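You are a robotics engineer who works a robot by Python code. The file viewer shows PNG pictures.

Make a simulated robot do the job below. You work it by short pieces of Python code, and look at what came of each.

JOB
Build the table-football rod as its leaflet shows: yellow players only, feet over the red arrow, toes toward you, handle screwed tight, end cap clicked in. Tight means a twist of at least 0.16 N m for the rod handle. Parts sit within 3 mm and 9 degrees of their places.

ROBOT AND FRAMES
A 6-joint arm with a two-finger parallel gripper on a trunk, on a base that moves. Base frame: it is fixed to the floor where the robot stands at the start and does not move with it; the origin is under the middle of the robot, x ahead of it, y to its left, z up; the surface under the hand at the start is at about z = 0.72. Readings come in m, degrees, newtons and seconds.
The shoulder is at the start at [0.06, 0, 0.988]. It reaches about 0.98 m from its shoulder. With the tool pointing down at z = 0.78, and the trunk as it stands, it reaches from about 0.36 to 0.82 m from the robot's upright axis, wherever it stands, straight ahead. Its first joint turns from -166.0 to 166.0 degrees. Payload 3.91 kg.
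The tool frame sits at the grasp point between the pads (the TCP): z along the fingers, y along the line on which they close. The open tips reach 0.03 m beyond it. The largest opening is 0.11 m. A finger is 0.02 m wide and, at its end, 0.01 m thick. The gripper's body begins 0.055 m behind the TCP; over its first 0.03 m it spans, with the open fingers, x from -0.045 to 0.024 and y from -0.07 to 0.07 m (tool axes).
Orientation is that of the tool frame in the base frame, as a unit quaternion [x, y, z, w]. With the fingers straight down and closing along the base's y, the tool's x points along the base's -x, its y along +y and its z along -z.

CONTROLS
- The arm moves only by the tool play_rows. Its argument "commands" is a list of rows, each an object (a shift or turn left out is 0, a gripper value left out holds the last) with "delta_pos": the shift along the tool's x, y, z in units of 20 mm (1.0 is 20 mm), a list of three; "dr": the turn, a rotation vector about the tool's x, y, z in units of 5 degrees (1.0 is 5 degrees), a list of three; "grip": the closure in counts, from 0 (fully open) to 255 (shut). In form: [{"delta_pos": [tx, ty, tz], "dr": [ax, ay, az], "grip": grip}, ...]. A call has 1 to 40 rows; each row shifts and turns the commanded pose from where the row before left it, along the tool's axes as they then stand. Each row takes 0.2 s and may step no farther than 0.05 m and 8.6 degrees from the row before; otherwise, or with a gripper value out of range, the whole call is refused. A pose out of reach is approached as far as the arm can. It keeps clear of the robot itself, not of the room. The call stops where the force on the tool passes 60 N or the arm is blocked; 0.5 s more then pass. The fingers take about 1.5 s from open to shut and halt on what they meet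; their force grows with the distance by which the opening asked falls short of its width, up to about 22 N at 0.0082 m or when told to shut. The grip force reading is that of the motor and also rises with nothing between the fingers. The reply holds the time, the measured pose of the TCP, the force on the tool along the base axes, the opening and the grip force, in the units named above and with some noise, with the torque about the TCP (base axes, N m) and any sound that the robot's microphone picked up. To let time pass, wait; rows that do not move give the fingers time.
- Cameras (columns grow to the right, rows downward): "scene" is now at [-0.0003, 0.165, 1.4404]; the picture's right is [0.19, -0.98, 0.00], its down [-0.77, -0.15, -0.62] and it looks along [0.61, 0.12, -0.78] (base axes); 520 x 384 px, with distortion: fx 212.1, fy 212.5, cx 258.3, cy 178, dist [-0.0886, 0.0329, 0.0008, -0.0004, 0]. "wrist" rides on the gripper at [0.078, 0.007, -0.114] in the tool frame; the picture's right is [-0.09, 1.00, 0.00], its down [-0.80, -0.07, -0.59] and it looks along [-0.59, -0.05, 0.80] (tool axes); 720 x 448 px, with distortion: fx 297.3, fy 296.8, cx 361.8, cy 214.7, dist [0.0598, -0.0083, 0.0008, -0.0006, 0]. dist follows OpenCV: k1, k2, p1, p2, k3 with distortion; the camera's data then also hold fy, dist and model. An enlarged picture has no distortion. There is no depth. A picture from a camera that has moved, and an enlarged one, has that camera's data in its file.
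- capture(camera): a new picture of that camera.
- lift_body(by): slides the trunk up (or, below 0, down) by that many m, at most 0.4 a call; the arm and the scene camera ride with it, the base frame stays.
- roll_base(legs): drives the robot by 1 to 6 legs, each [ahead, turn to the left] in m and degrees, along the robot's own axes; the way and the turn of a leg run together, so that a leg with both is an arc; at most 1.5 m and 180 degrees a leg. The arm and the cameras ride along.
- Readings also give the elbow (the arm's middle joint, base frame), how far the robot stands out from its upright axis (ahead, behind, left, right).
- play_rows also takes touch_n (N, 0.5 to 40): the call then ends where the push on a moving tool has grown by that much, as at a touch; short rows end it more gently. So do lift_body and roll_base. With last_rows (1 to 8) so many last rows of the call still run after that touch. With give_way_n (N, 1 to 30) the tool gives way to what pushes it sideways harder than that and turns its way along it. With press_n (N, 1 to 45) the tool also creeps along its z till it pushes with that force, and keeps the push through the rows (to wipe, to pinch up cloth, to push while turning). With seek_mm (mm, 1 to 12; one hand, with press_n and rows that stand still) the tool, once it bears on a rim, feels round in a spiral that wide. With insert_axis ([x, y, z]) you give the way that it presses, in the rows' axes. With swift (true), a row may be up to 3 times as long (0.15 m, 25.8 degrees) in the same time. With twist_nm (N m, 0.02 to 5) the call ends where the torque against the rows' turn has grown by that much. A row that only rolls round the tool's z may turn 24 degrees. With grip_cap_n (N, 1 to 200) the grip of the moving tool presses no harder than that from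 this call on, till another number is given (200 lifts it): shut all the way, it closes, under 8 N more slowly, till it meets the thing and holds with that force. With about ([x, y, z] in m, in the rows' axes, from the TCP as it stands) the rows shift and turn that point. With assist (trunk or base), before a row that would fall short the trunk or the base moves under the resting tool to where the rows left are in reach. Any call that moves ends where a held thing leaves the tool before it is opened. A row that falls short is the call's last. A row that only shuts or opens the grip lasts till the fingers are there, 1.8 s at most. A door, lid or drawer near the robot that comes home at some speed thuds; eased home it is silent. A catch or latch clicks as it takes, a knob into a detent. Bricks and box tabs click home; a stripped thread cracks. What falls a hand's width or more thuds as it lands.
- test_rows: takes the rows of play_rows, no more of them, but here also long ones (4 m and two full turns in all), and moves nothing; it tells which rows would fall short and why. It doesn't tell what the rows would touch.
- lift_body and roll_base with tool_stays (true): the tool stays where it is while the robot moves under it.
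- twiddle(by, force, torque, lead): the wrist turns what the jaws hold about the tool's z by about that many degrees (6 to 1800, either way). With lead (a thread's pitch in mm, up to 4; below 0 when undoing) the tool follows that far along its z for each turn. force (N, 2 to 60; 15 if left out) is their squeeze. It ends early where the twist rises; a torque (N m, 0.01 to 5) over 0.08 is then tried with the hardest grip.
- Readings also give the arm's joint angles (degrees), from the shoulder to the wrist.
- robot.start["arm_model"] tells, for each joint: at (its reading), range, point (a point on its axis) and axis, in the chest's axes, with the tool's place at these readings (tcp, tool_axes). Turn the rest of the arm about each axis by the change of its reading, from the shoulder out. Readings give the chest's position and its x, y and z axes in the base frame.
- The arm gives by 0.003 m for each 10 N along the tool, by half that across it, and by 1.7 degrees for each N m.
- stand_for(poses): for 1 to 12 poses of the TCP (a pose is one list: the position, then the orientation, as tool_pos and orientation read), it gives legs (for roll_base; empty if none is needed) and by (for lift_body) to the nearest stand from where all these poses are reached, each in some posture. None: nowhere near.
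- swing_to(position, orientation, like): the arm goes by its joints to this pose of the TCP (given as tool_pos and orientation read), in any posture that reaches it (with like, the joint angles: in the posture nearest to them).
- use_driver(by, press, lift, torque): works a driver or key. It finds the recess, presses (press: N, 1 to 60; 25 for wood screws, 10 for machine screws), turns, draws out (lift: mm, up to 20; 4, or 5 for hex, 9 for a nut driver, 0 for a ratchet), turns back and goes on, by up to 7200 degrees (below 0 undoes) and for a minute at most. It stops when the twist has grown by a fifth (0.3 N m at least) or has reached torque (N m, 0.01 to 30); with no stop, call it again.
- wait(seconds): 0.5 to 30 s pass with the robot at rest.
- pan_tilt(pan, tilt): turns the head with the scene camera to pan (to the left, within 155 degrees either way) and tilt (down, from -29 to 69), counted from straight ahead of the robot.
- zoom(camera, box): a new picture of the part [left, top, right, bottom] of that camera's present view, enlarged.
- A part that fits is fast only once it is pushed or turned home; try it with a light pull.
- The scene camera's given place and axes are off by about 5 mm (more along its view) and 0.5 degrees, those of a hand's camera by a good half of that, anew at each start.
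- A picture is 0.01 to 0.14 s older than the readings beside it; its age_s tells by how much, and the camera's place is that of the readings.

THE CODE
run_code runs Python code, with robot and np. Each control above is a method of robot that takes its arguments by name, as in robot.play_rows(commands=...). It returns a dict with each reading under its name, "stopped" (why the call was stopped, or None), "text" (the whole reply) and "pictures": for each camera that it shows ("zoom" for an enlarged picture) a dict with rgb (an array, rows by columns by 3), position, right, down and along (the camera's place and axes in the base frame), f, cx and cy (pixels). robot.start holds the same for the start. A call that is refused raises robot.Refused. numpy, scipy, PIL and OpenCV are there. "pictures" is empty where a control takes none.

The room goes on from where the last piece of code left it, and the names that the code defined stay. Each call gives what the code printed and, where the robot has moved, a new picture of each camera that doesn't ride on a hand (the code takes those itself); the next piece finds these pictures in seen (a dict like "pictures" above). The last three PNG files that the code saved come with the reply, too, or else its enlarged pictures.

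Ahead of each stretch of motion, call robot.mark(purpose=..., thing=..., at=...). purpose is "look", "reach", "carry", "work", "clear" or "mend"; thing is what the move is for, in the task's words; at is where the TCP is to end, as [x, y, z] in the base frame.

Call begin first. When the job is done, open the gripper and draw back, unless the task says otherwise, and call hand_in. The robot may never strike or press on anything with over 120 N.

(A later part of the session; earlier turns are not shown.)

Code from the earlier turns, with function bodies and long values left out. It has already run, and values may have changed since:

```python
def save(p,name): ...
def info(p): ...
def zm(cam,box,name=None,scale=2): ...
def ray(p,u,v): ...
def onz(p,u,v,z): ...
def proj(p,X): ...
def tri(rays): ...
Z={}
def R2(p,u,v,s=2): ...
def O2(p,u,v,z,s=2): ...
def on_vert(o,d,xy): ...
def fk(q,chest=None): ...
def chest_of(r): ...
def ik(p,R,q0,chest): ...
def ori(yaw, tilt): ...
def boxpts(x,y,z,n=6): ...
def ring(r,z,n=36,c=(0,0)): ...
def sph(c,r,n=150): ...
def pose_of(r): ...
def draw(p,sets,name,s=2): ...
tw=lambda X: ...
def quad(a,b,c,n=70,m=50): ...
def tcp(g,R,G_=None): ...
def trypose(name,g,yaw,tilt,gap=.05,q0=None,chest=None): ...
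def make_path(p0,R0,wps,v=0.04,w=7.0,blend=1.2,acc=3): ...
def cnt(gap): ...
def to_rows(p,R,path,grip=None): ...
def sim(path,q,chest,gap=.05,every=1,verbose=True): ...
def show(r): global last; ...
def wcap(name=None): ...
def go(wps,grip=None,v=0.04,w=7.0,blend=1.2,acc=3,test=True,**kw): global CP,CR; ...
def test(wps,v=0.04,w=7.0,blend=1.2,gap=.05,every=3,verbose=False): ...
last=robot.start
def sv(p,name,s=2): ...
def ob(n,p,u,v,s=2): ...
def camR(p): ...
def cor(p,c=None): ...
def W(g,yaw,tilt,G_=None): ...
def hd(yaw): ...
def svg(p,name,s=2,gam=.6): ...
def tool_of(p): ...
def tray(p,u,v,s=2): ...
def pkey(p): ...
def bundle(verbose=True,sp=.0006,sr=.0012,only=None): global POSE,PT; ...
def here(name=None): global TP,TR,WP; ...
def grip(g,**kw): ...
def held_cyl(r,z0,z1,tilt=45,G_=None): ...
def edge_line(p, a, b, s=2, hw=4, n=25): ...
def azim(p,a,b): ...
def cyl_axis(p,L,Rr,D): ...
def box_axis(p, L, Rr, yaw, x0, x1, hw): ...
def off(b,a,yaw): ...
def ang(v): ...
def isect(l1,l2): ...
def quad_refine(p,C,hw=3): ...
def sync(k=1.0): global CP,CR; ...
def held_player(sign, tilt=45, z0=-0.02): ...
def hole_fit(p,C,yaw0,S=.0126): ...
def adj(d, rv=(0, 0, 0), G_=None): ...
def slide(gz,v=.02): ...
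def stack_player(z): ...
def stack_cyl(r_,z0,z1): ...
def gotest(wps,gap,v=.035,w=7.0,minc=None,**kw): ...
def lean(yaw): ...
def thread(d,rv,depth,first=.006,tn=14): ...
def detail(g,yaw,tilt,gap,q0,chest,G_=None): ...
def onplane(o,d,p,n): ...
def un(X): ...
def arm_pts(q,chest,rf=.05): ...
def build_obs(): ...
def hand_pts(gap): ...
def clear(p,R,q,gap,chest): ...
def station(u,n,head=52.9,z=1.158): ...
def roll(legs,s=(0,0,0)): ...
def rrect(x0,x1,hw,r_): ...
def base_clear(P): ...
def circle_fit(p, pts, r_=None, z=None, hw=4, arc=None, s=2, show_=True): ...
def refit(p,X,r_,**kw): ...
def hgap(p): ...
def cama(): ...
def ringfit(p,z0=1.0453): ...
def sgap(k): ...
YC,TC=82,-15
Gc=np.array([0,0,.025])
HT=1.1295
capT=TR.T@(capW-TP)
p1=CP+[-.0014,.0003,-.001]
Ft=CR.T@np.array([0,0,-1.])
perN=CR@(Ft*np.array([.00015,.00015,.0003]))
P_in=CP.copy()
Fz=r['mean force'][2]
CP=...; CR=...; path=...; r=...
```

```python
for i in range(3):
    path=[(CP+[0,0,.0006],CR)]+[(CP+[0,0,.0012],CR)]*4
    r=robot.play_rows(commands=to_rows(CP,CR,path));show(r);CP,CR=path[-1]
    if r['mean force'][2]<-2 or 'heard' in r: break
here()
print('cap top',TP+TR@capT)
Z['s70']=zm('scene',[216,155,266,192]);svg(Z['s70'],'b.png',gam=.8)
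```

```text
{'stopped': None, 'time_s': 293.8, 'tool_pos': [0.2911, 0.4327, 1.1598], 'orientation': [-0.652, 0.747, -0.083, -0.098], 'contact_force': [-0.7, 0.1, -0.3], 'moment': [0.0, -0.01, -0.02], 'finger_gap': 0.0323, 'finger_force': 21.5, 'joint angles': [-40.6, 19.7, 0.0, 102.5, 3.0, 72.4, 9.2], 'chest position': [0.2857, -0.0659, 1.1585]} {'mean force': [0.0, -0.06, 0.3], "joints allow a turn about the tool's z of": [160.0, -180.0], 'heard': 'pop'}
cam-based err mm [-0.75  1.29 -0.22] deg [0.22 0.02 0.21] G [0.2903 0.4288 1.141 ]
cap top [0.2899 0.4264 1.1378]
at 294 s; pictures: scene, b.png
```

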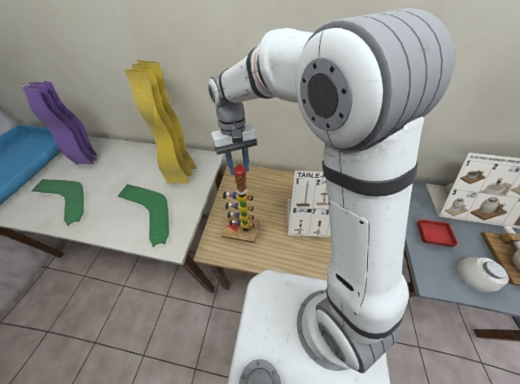

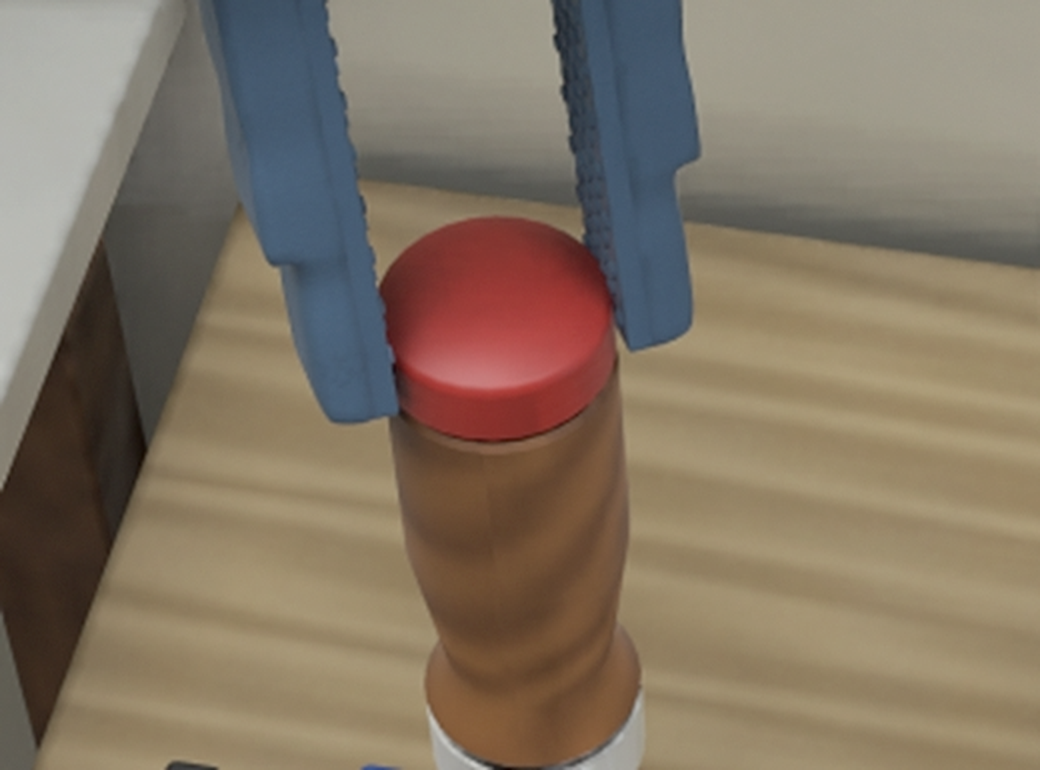

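```python
P_seat=CP.copy()
robot.mark(purpose='mend',thing='end cap',at=list(np.array(last['tool_pos'])+[0,0,.013]))
r=go([(CP+[0,0,.013],CR)],v=.005,acc=2);here()
print('cap top',TP+TR@capT)
Z['w71']=zm('wrist',[235,75,495,237]);svg(Z['w71'],'a.png',gam=.8)
Z['s71']=zm('scene',[216,155,266,192]);svg(Z['s71'],'b.png',gam=.8)
```

```text
{'stopped': None, 'time_s': 294.9, 'tool_pos': [0.2918, 0.4316, 1.172], 'orientation': [-0.652, 0.747, -0.083, -0.098], 'contact_force': [0.7, 0.5, 0.6], 'moment': [0.01, 0.0, -0.02], 'finger_gap': 0.0323, 'finger_force': 22.0, 'joint angles': [-40.7, 18.7, 0.0, 101.7, 3.0, 74.1, 9.3], 'chest position': [0.2857, -0.0658, 1.1585]} {"joints allow a turn about the tool's z of": [160.0, -180.0]}
rows 4 err mm [ 0.1 -0.4  0.3] deg [0.14 0.16 0.2 ]
cam-based err mm [0.3  0.86 1.35] deg [ 0.17 -0.02  0.15] G [0.2914 0.4284 1.1556]
cap top [0.2909 0.4259 1.1523]
at 295 s; pictures: scene, a.png, b.png
```

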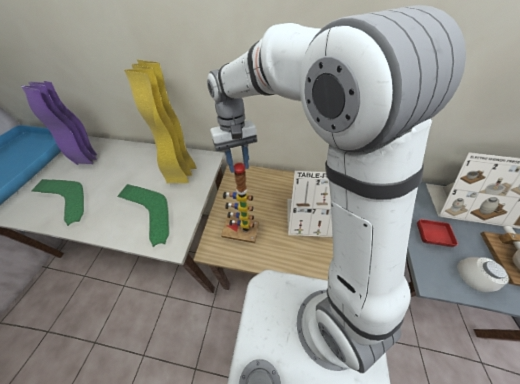

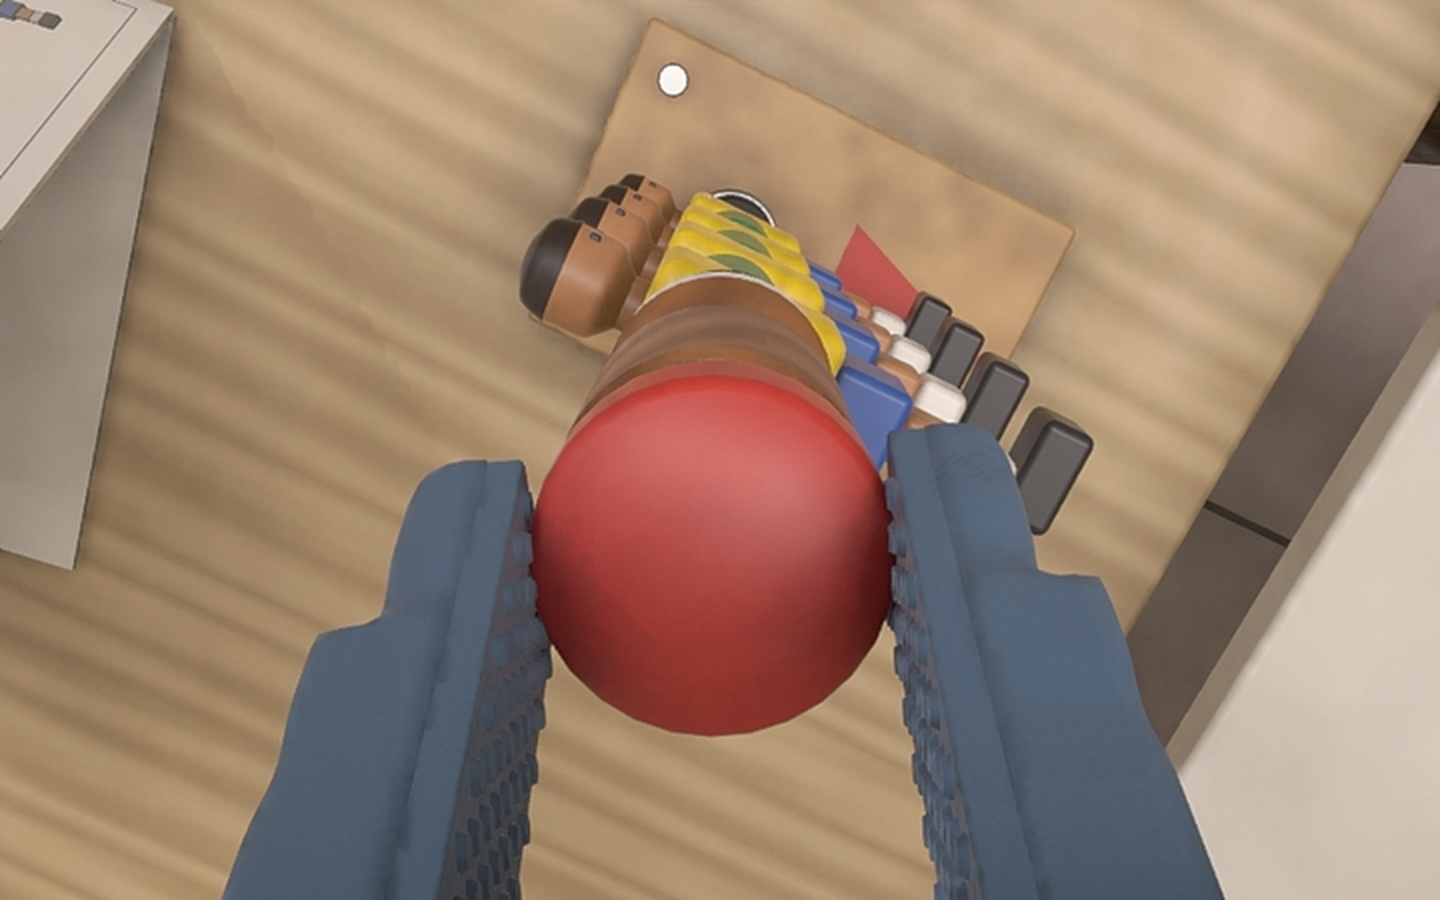

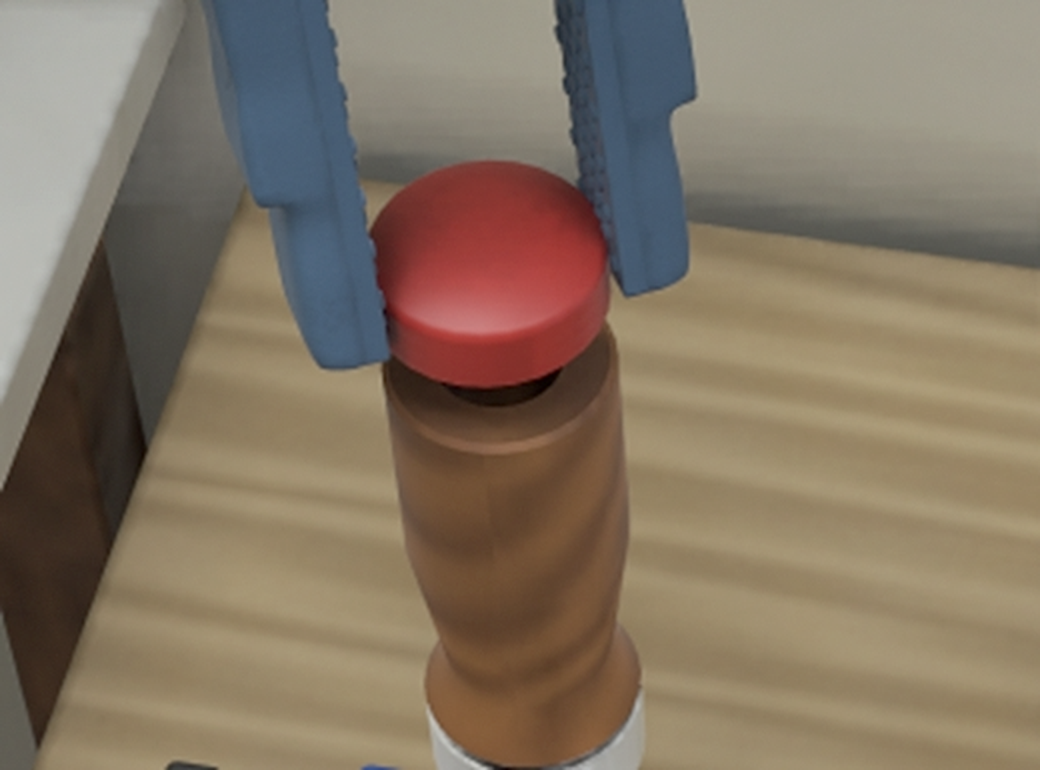

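```python
robot.mark(purpose='work',thing='end cap',at=[0.2917,0.4324,1.1574])
tgt=np.r_[CP[:2]+[.0001,0],P_in[2]];n=9
path=[(CP+(tgt-CP)*i/n,CR) for i in range(1,n+1)]
r=robot.play_rows(commands=to_rows(CP,CR,path),touch_n=9);show(r)
assert not r['stopped']
CP,CR=path[-1]
path=[(CP+perN*4*i,CR) for i in range(1,10)];path+=[path[-1]]*4
r=robot.play_rows(commands=to_rows(CP,CR,path));show(r)
CP,CR=path[-1]
here()
print('cap top',TP+TR@capT)
Z['w72']=zm('wrist',[235,75,495,237]);svg(Z['w72'],'a.png',gam=.8)
Z['s72']=zm('scene',[216,155,266,192]);svg(Z['s72'],'b.png',gam=.8)
```

```text
{'stopped': None, 'time_s': 297.0, 'tool_pos': [0.2905, 0.4318, 1.1578], 'orientation': [-0.652, 0.747, -0.083, -0.098], 'contact_force': [0.5, 0.2, 4.1], 'moment': [-0.01, -0.04, 0.01], 'finger_gap': 0.0323, 'finger_force': 21.6, 'joint angles': [-40.7, 19.7, 0.0, 102.6, 3.0, 72.3, 9.2], 'chest position': [0.2858, -0.066, 1.1585]} {"joints allow a turn about the tool's z of": [160.0, -180.0]}
{'stopped': None, 'time_s': 299.7, 'tool_pos': [0.2905, 0.4319, 1.1565], 'orientation': [-0.652, 0.747, -0.081, -0.099], 'contact_force': [1.0, 0.3, 27.0], 'moment': [-0.16, 0.12, 0.01], 'finger_gap': 0.0326, 'finger_force': 21.4, 'joint angles': [-40.5, 19.9, 0.0, 102.6, 3.2, 71.8, 9.0], 'chest position': [0.2877, -0.0684, 1.1572]} {'mean force': [1.66, 1.12, 27.1], "joints allow a turn about the tool's z of": [160.0, -180.0], 'heard': 'snap'}
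cam-based err mm [0.87 2.56 9.93] deg [0.46 0.27 0.21] G [0.2918 0.4288 1.1392]
cap top [0.2913 0.4264 1.1359]
at 300 s; pictures: scene, a.png, b.png
```

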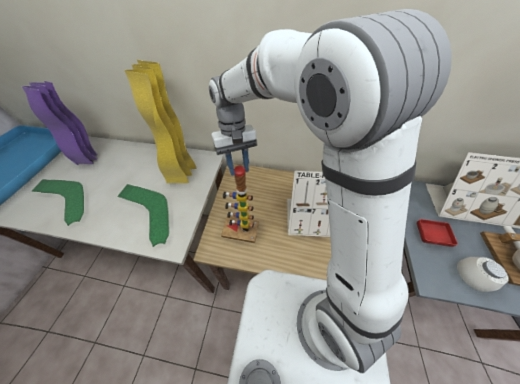

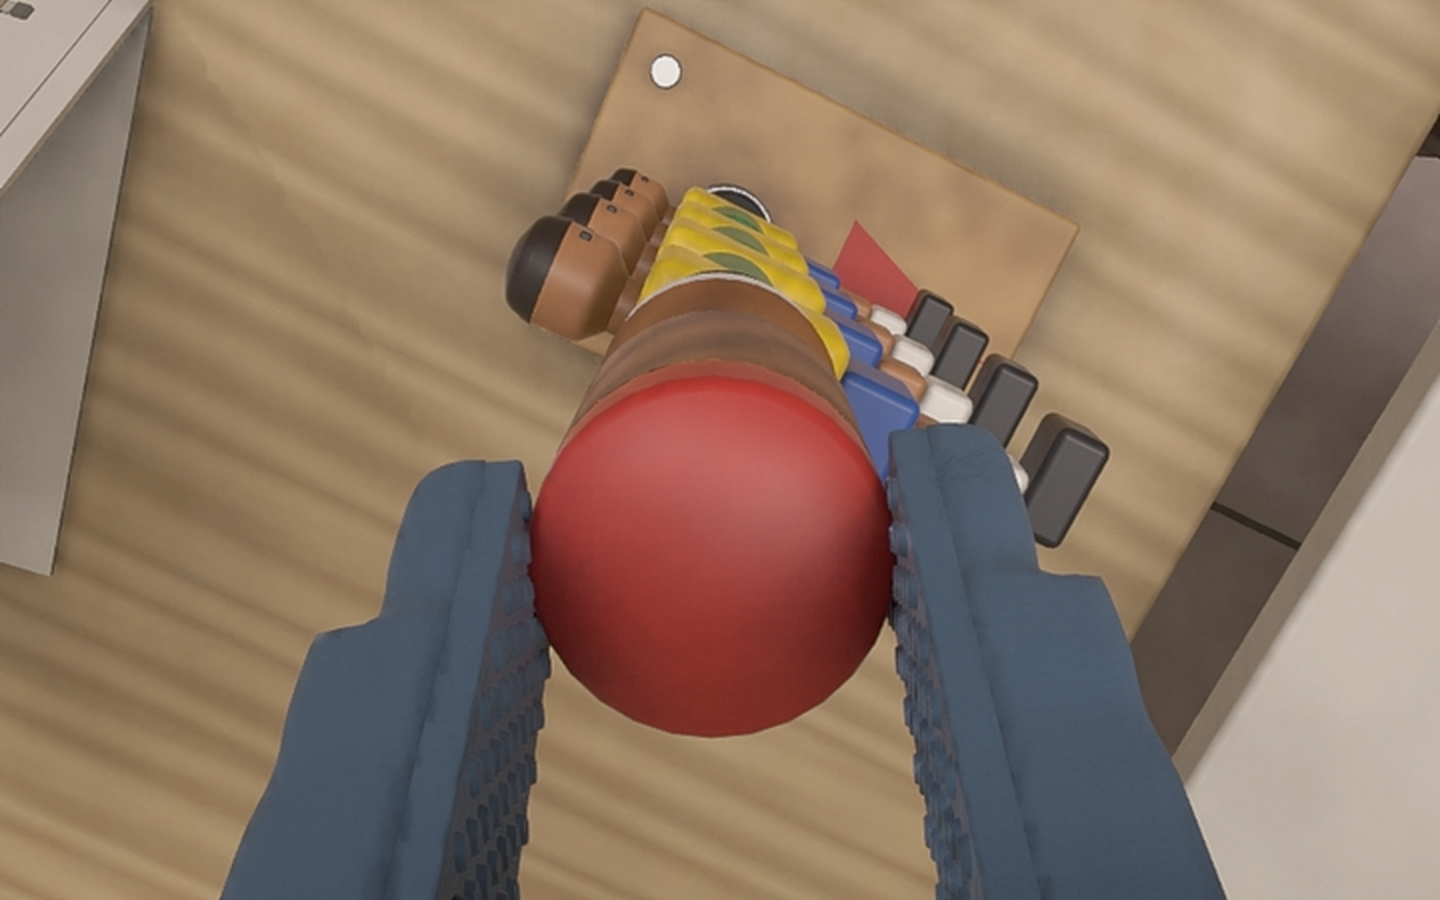

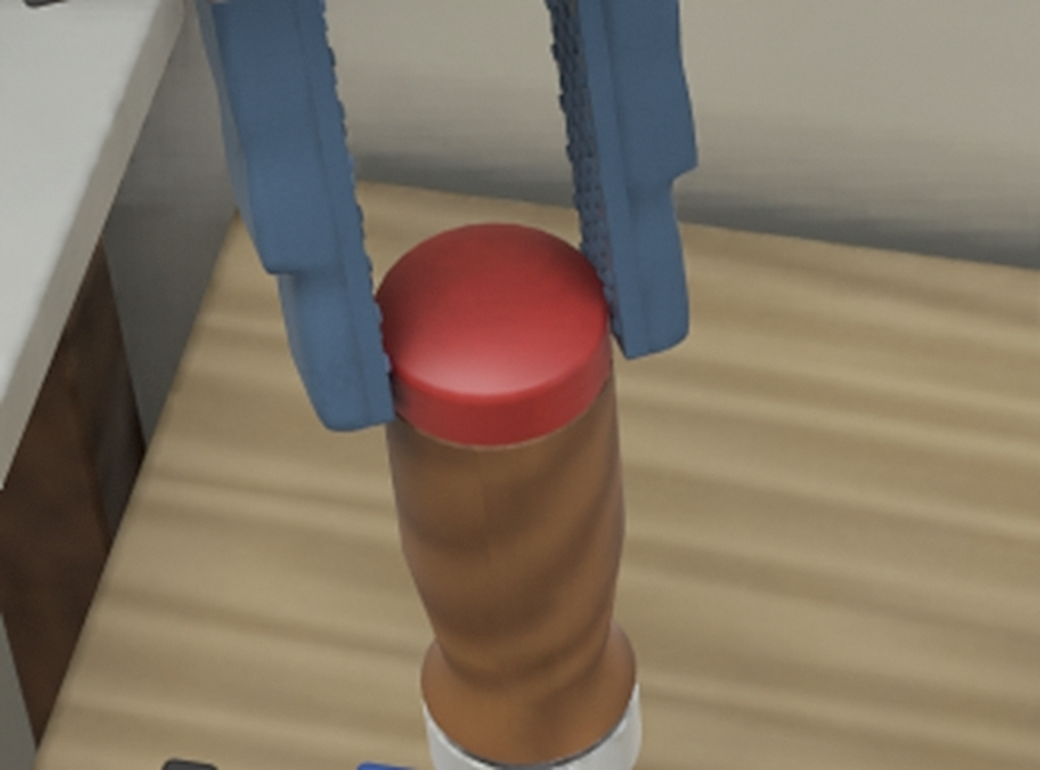

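```python
path=[(CP-perN*f,CR) for f in (8,17,26,32,35,36)];path+=[path[-1]]*4
r=robot.play_rows(commands=to_rows(CP,CR,path));show(r);CP,CR=path[-1]
for i in range(8):
    if r['mean force'][2]<-1.1 or 'heard' in r: break
    path=[(CP+[0,0,.0003],CR)]*4
    r=robot.play_rows(commands=to_rows(CP,CR,path));CP,CR=path[-1]
    print(((CP-P_in)*1000).round(2),r['tool_pos'],r['mean force'],r.get('heard'))
here()
print('cap top',TP+TR@capT)
Z['s73']=zm('scene',[216,155,266,192]);svg(Z['s73'],'b.png',gam=.8)
```

```text
{'stopped': None, 'time_s': 301.8, 'tool_pos': [0.2906, 0.4323, 1.1566], 'orientation': [-0.652, 0.747, -0.083, -0.101], 'contact_force': [-1.3, -2.6, 0.6], 'moment': [-0.04, 0.12, -0.03], 'finger_gap': 0.0326, 'finger_force': 21.9, 'joint angles': [-40.5, 19.9, 0.0, 102.5, 3.2, 72.3, 9.0], 'chest position': [0.2868, -0.0662, 1.1586]} {'mean force': [-0.63, -2.67, 0.57], "joints allow a turn about the tool's z of": [160.0, -180.0]}
[0.11 0.05 0.3 ] [0.2907, 0.4323, 1.1566] [-2.91, -1.51, 0.54] None
[0.11 0.05 0.6 ] [0.2907, 0.4321, 1.1567] [-2.23, 0.33, 0.26] None
[0.11 0.05 0.9 ] [0.2906, 0.4322, 1.1567] [-0.59, -0.16, -2.31] None
cam-based err mm [-0.45  0.99  0.4 ] deg [0.19 0.15 0.09] G [0.2907 0.4285 1.141 ]
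cap top [0.2902 0.4261 1.1377]
at 305 s; pictures: scene, b.png
```

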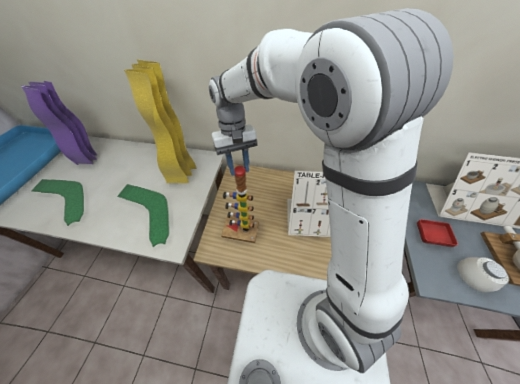

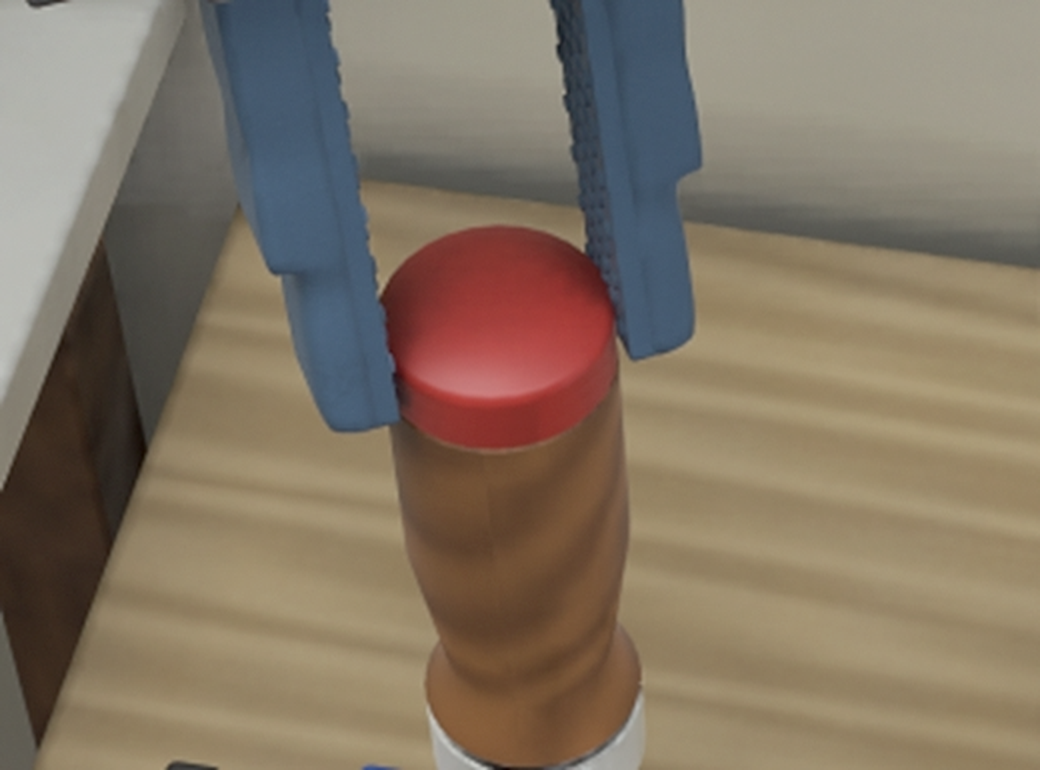

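```python
end=W([.345,.33,1.235],YC,-8)
robot.mark(purpose='clear',thing='end cap',at=list(end[0]))
r=grip(cnt(.056));assert 'heard' not in r
HELD=np.zeros((0,3));stack_cyl(.017,1.13,1.142);build_obs()
wps=[(CP+[0,0,.05],CR),end]
r=gotest(wps,.056,v=.03,minc=.008,grip=0);print(r['text'])
here()
Z['s74']=zm('scene',[196,160,300,246]);svg(Z['s74'],'a.png',gam=.85)
Z['s75']=zm('scene',[216,160,266,200]);svg(Z['s75'],'b.png',gam=.85)
Z['w74']=zm('wrist',[240,70,560,330]);svg(Z['w74'],'c.png',gam=.8)
```

```text
{'stopped': None, 'time_s': 305.4, 'tool_pos': [0.2914, 0.4315, 1.1591], 'orientation': [-0.652, 0.747, -0.082, -0.098], 'contact_force': [1.2, -0.2, -0.6], 'moment': [-0.02, -0.02, 0.06], 'finger_gap': 0.056, 'finger_force': 0.0, 'joint angles': [-40.5, 19.6, 0.0, 102.8, 3.1, 72.1, 9.0], 'chest position': [0.2869, -0.066, 1.1586]} {'mean force': [-0.24, -0.1, -1.0], "joints allow a turn about the tool's z of": [160.0, -180.0]}
rows 8 min clear {'leaf': 0.248, 'rod': 0.071, 'parts': 0.503, 'stack': 0.011, 'ltab': 0.374, 'tab': 0.415, 'wall': 0.292} max joint step 4.5 ik err 0.0 end q [-34.  -2.   0. 114.   1.  76.   4.]
every row is in reach
{'stopped': None, 'time_s': 307.5, 'tool_pos': [0.3452, 0.3324, 1.2511], 'orientation': [-0.656, 0.751, -0.045, -0.054], 'contact_force': [0.8, 0.3, 0.1], 'moment': [0.0, 0.0, -0.01], 'finger_gap': 0.1097, 'finger_force': 0.0, 'joint angles': [-33.9, -2.0, 0.0, 114.3, 0.8, 75.7, 3.5], 'chest position': [0.2861, -0.0649, 1.1579]} {"joints allow a turn about the tool's z of": [160.0, -170.0]}
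rows 8 err mm [-0.1 -0.1 -1.7] deg [-0.04  0.19  0.26]
time_s: 307.5
tool_pos: [0.3452, 0.3324, 1.2511]
orientation: [-0.656, 0.751, -0.045, -0.054]
contact_force: [0.8, 0.3, 0.1]
moment: [0.0, 0.0, -0.01]
finger_gap: 0.1097
finger_force: 0.0
joint angles: [-33.9, -2.0, 0.0, 114.3, 0.8, 75.7, 3.5]
elbow: [0.3272, 0.0019, 1.559]
joints allow a turn about the tool's z of: [160.0, -170.0]
trunk travel left (down, up): [-0.583, 0.027]
robot x, y, heading: [0.2875, -0.067, 52.2]
stands out: [0.435, 0.26, 0.269, 0.263]
chest position: [0.2861, -0.0649, 1.1579]
chest axes: [[0.6143, 0.7891, -0.0002], [-0.7891, 0.6143, -0.0002], [-0.0001, 0.0003, 1.0]]
head pan, tilt: [11.1, 51.7]
cam-based err mm [-0.64  0.83 -2.83] deg [-0.07  0.12  0.14] G [0.3443 0.3308 1.2322]
at 307 s; pictures: scene, a.png, b.png, c.png
```

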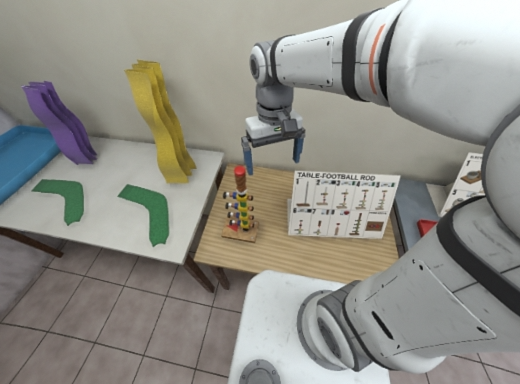

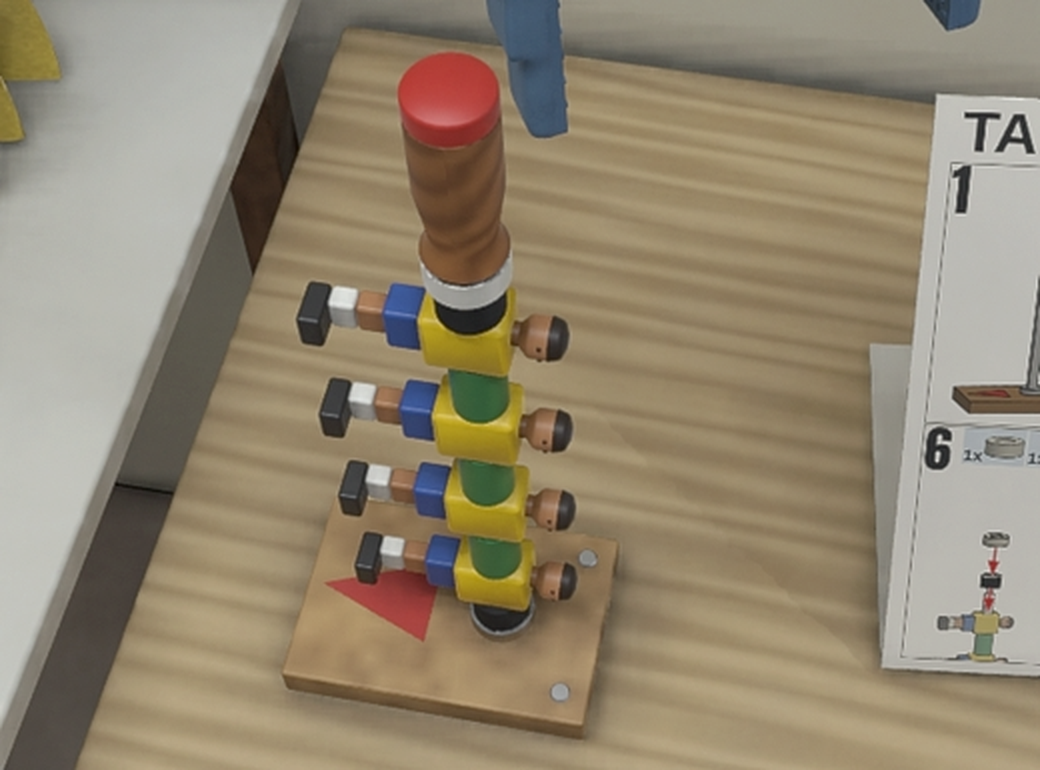

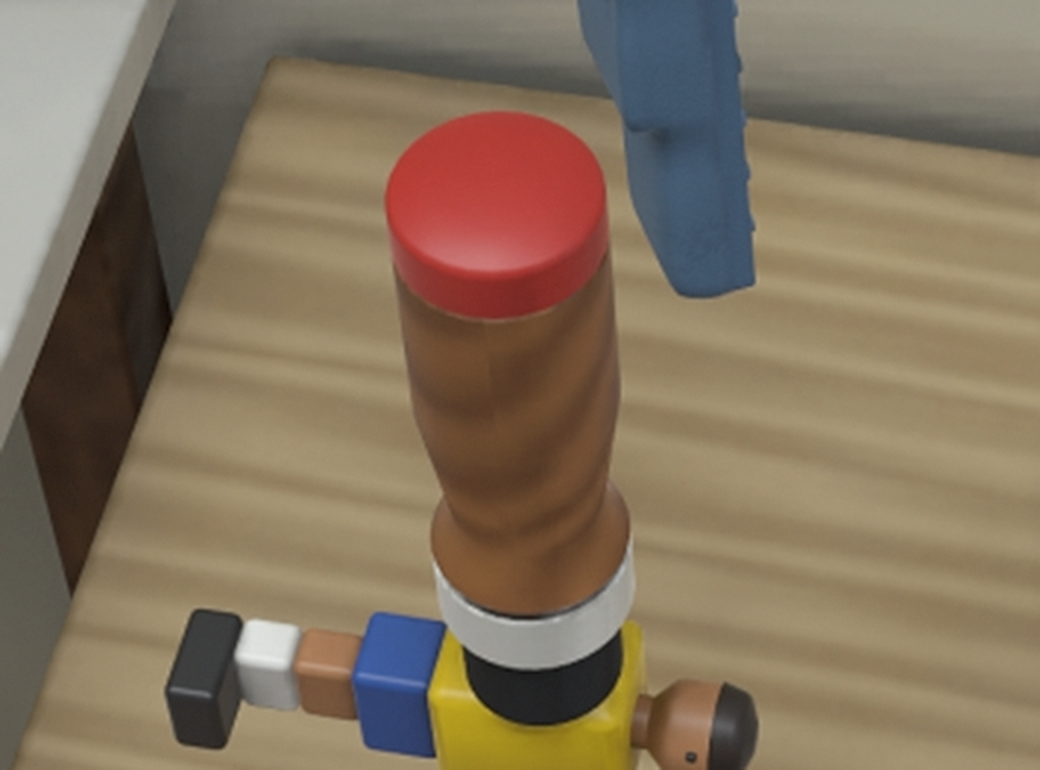

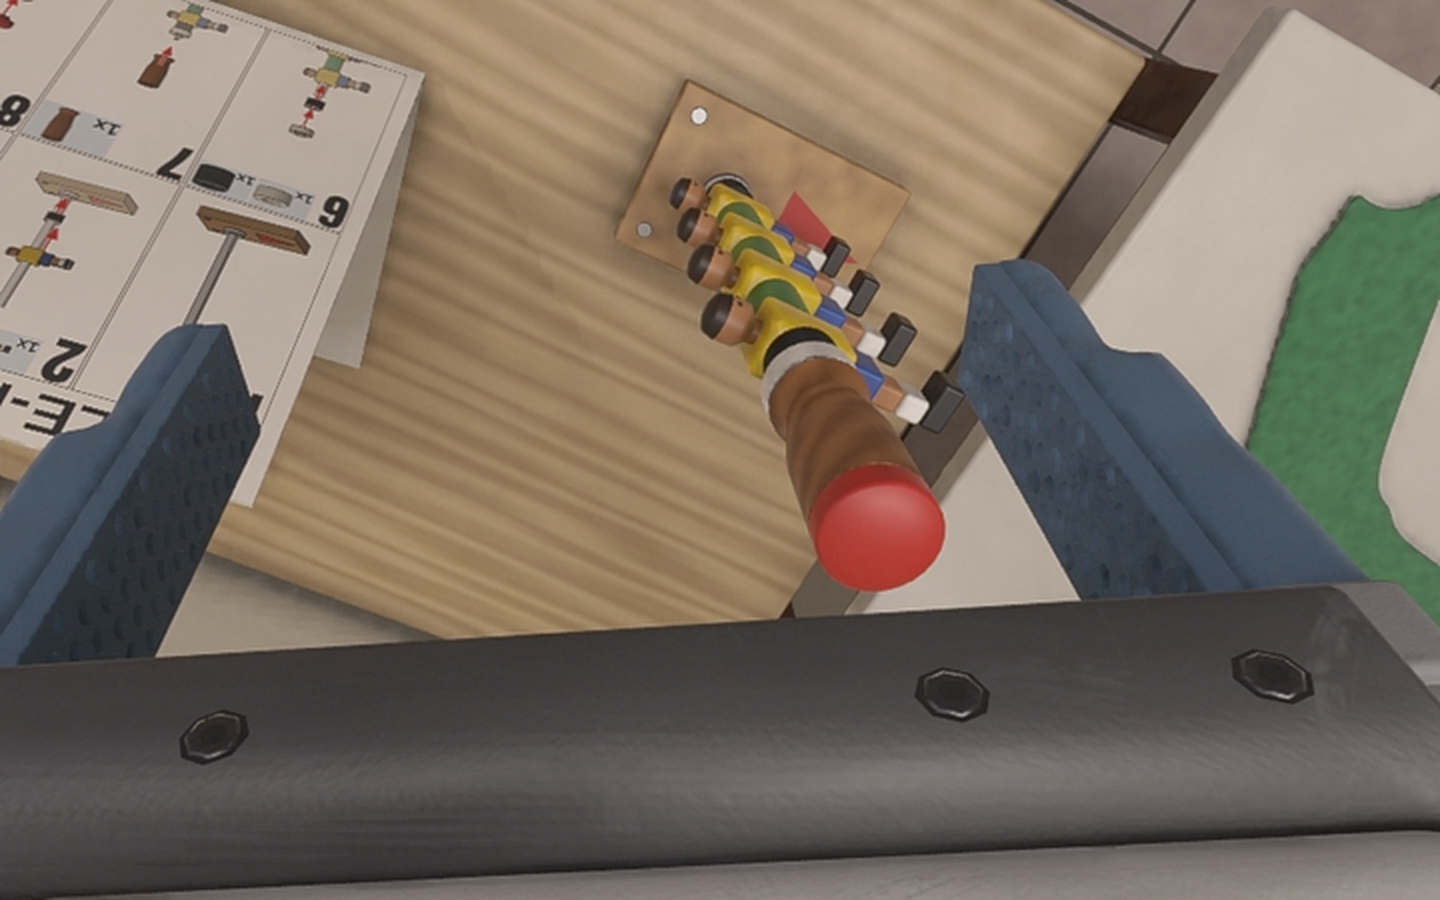

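```python
Z['l75']=zm('scene',[284,162,406,246]);svg(Z['l75'],'a.png',gam=1)
Z['l76']=zm('scene',[338,204,392,242]);svg(Z['l76'],'b.png',gam=1)
```

```text
at 307 s; pictures: a.png, b.png
```

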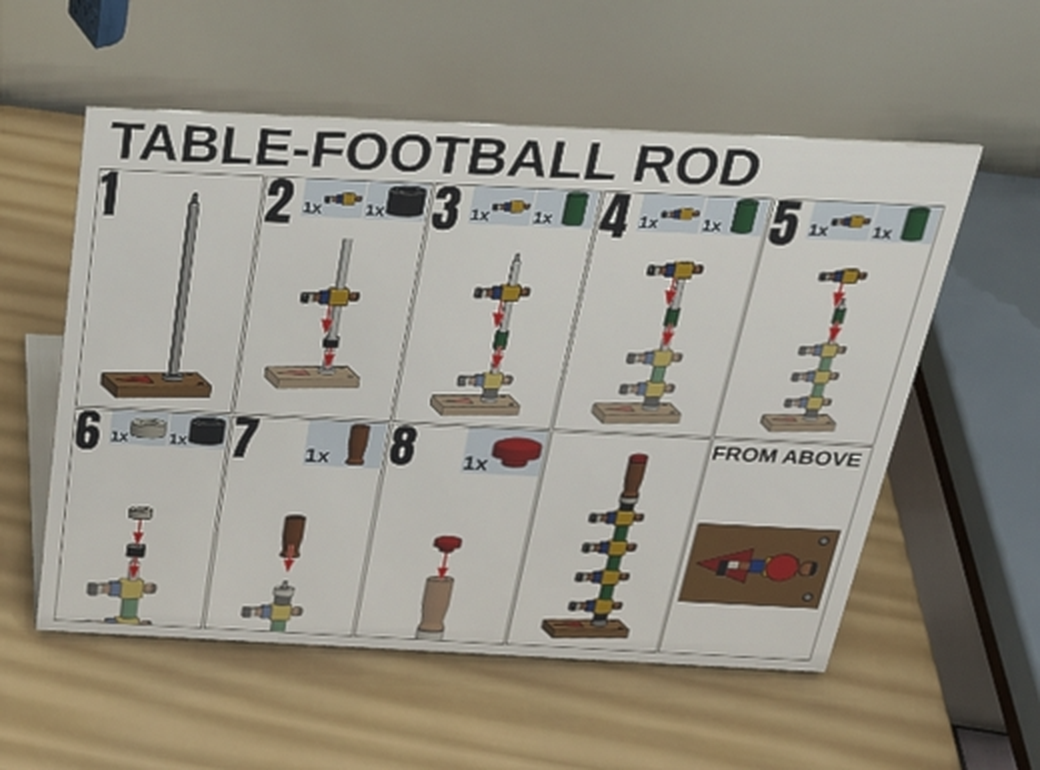

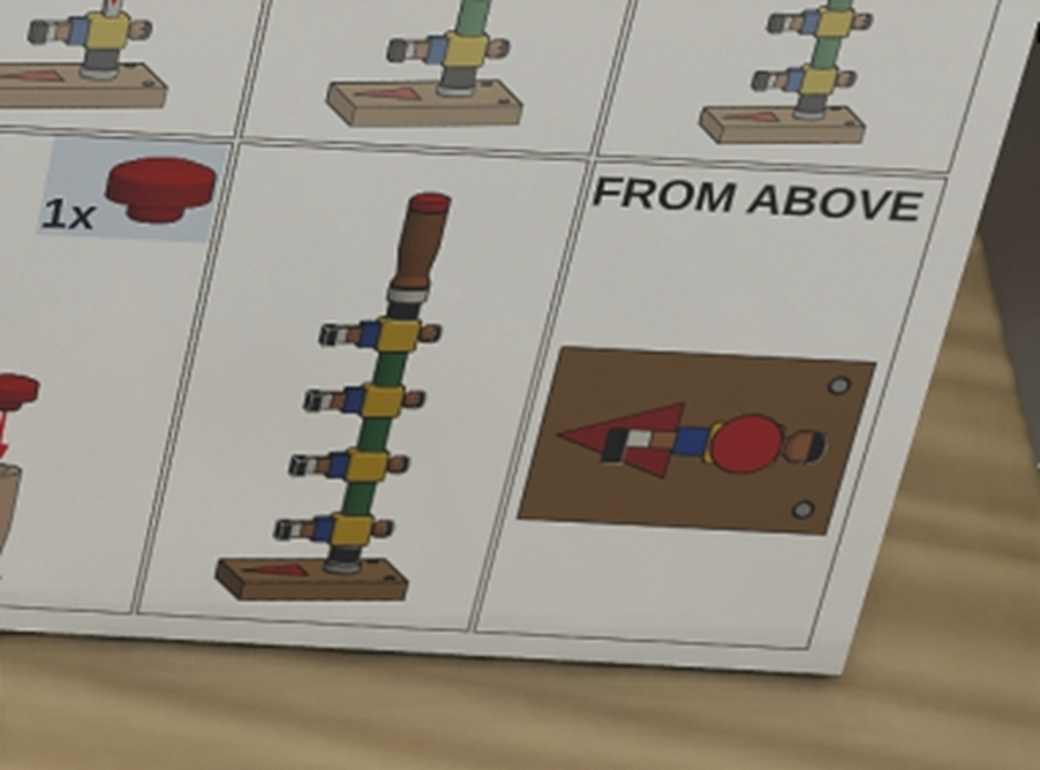

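Request:
hand_in()

```text
Handed in.
```

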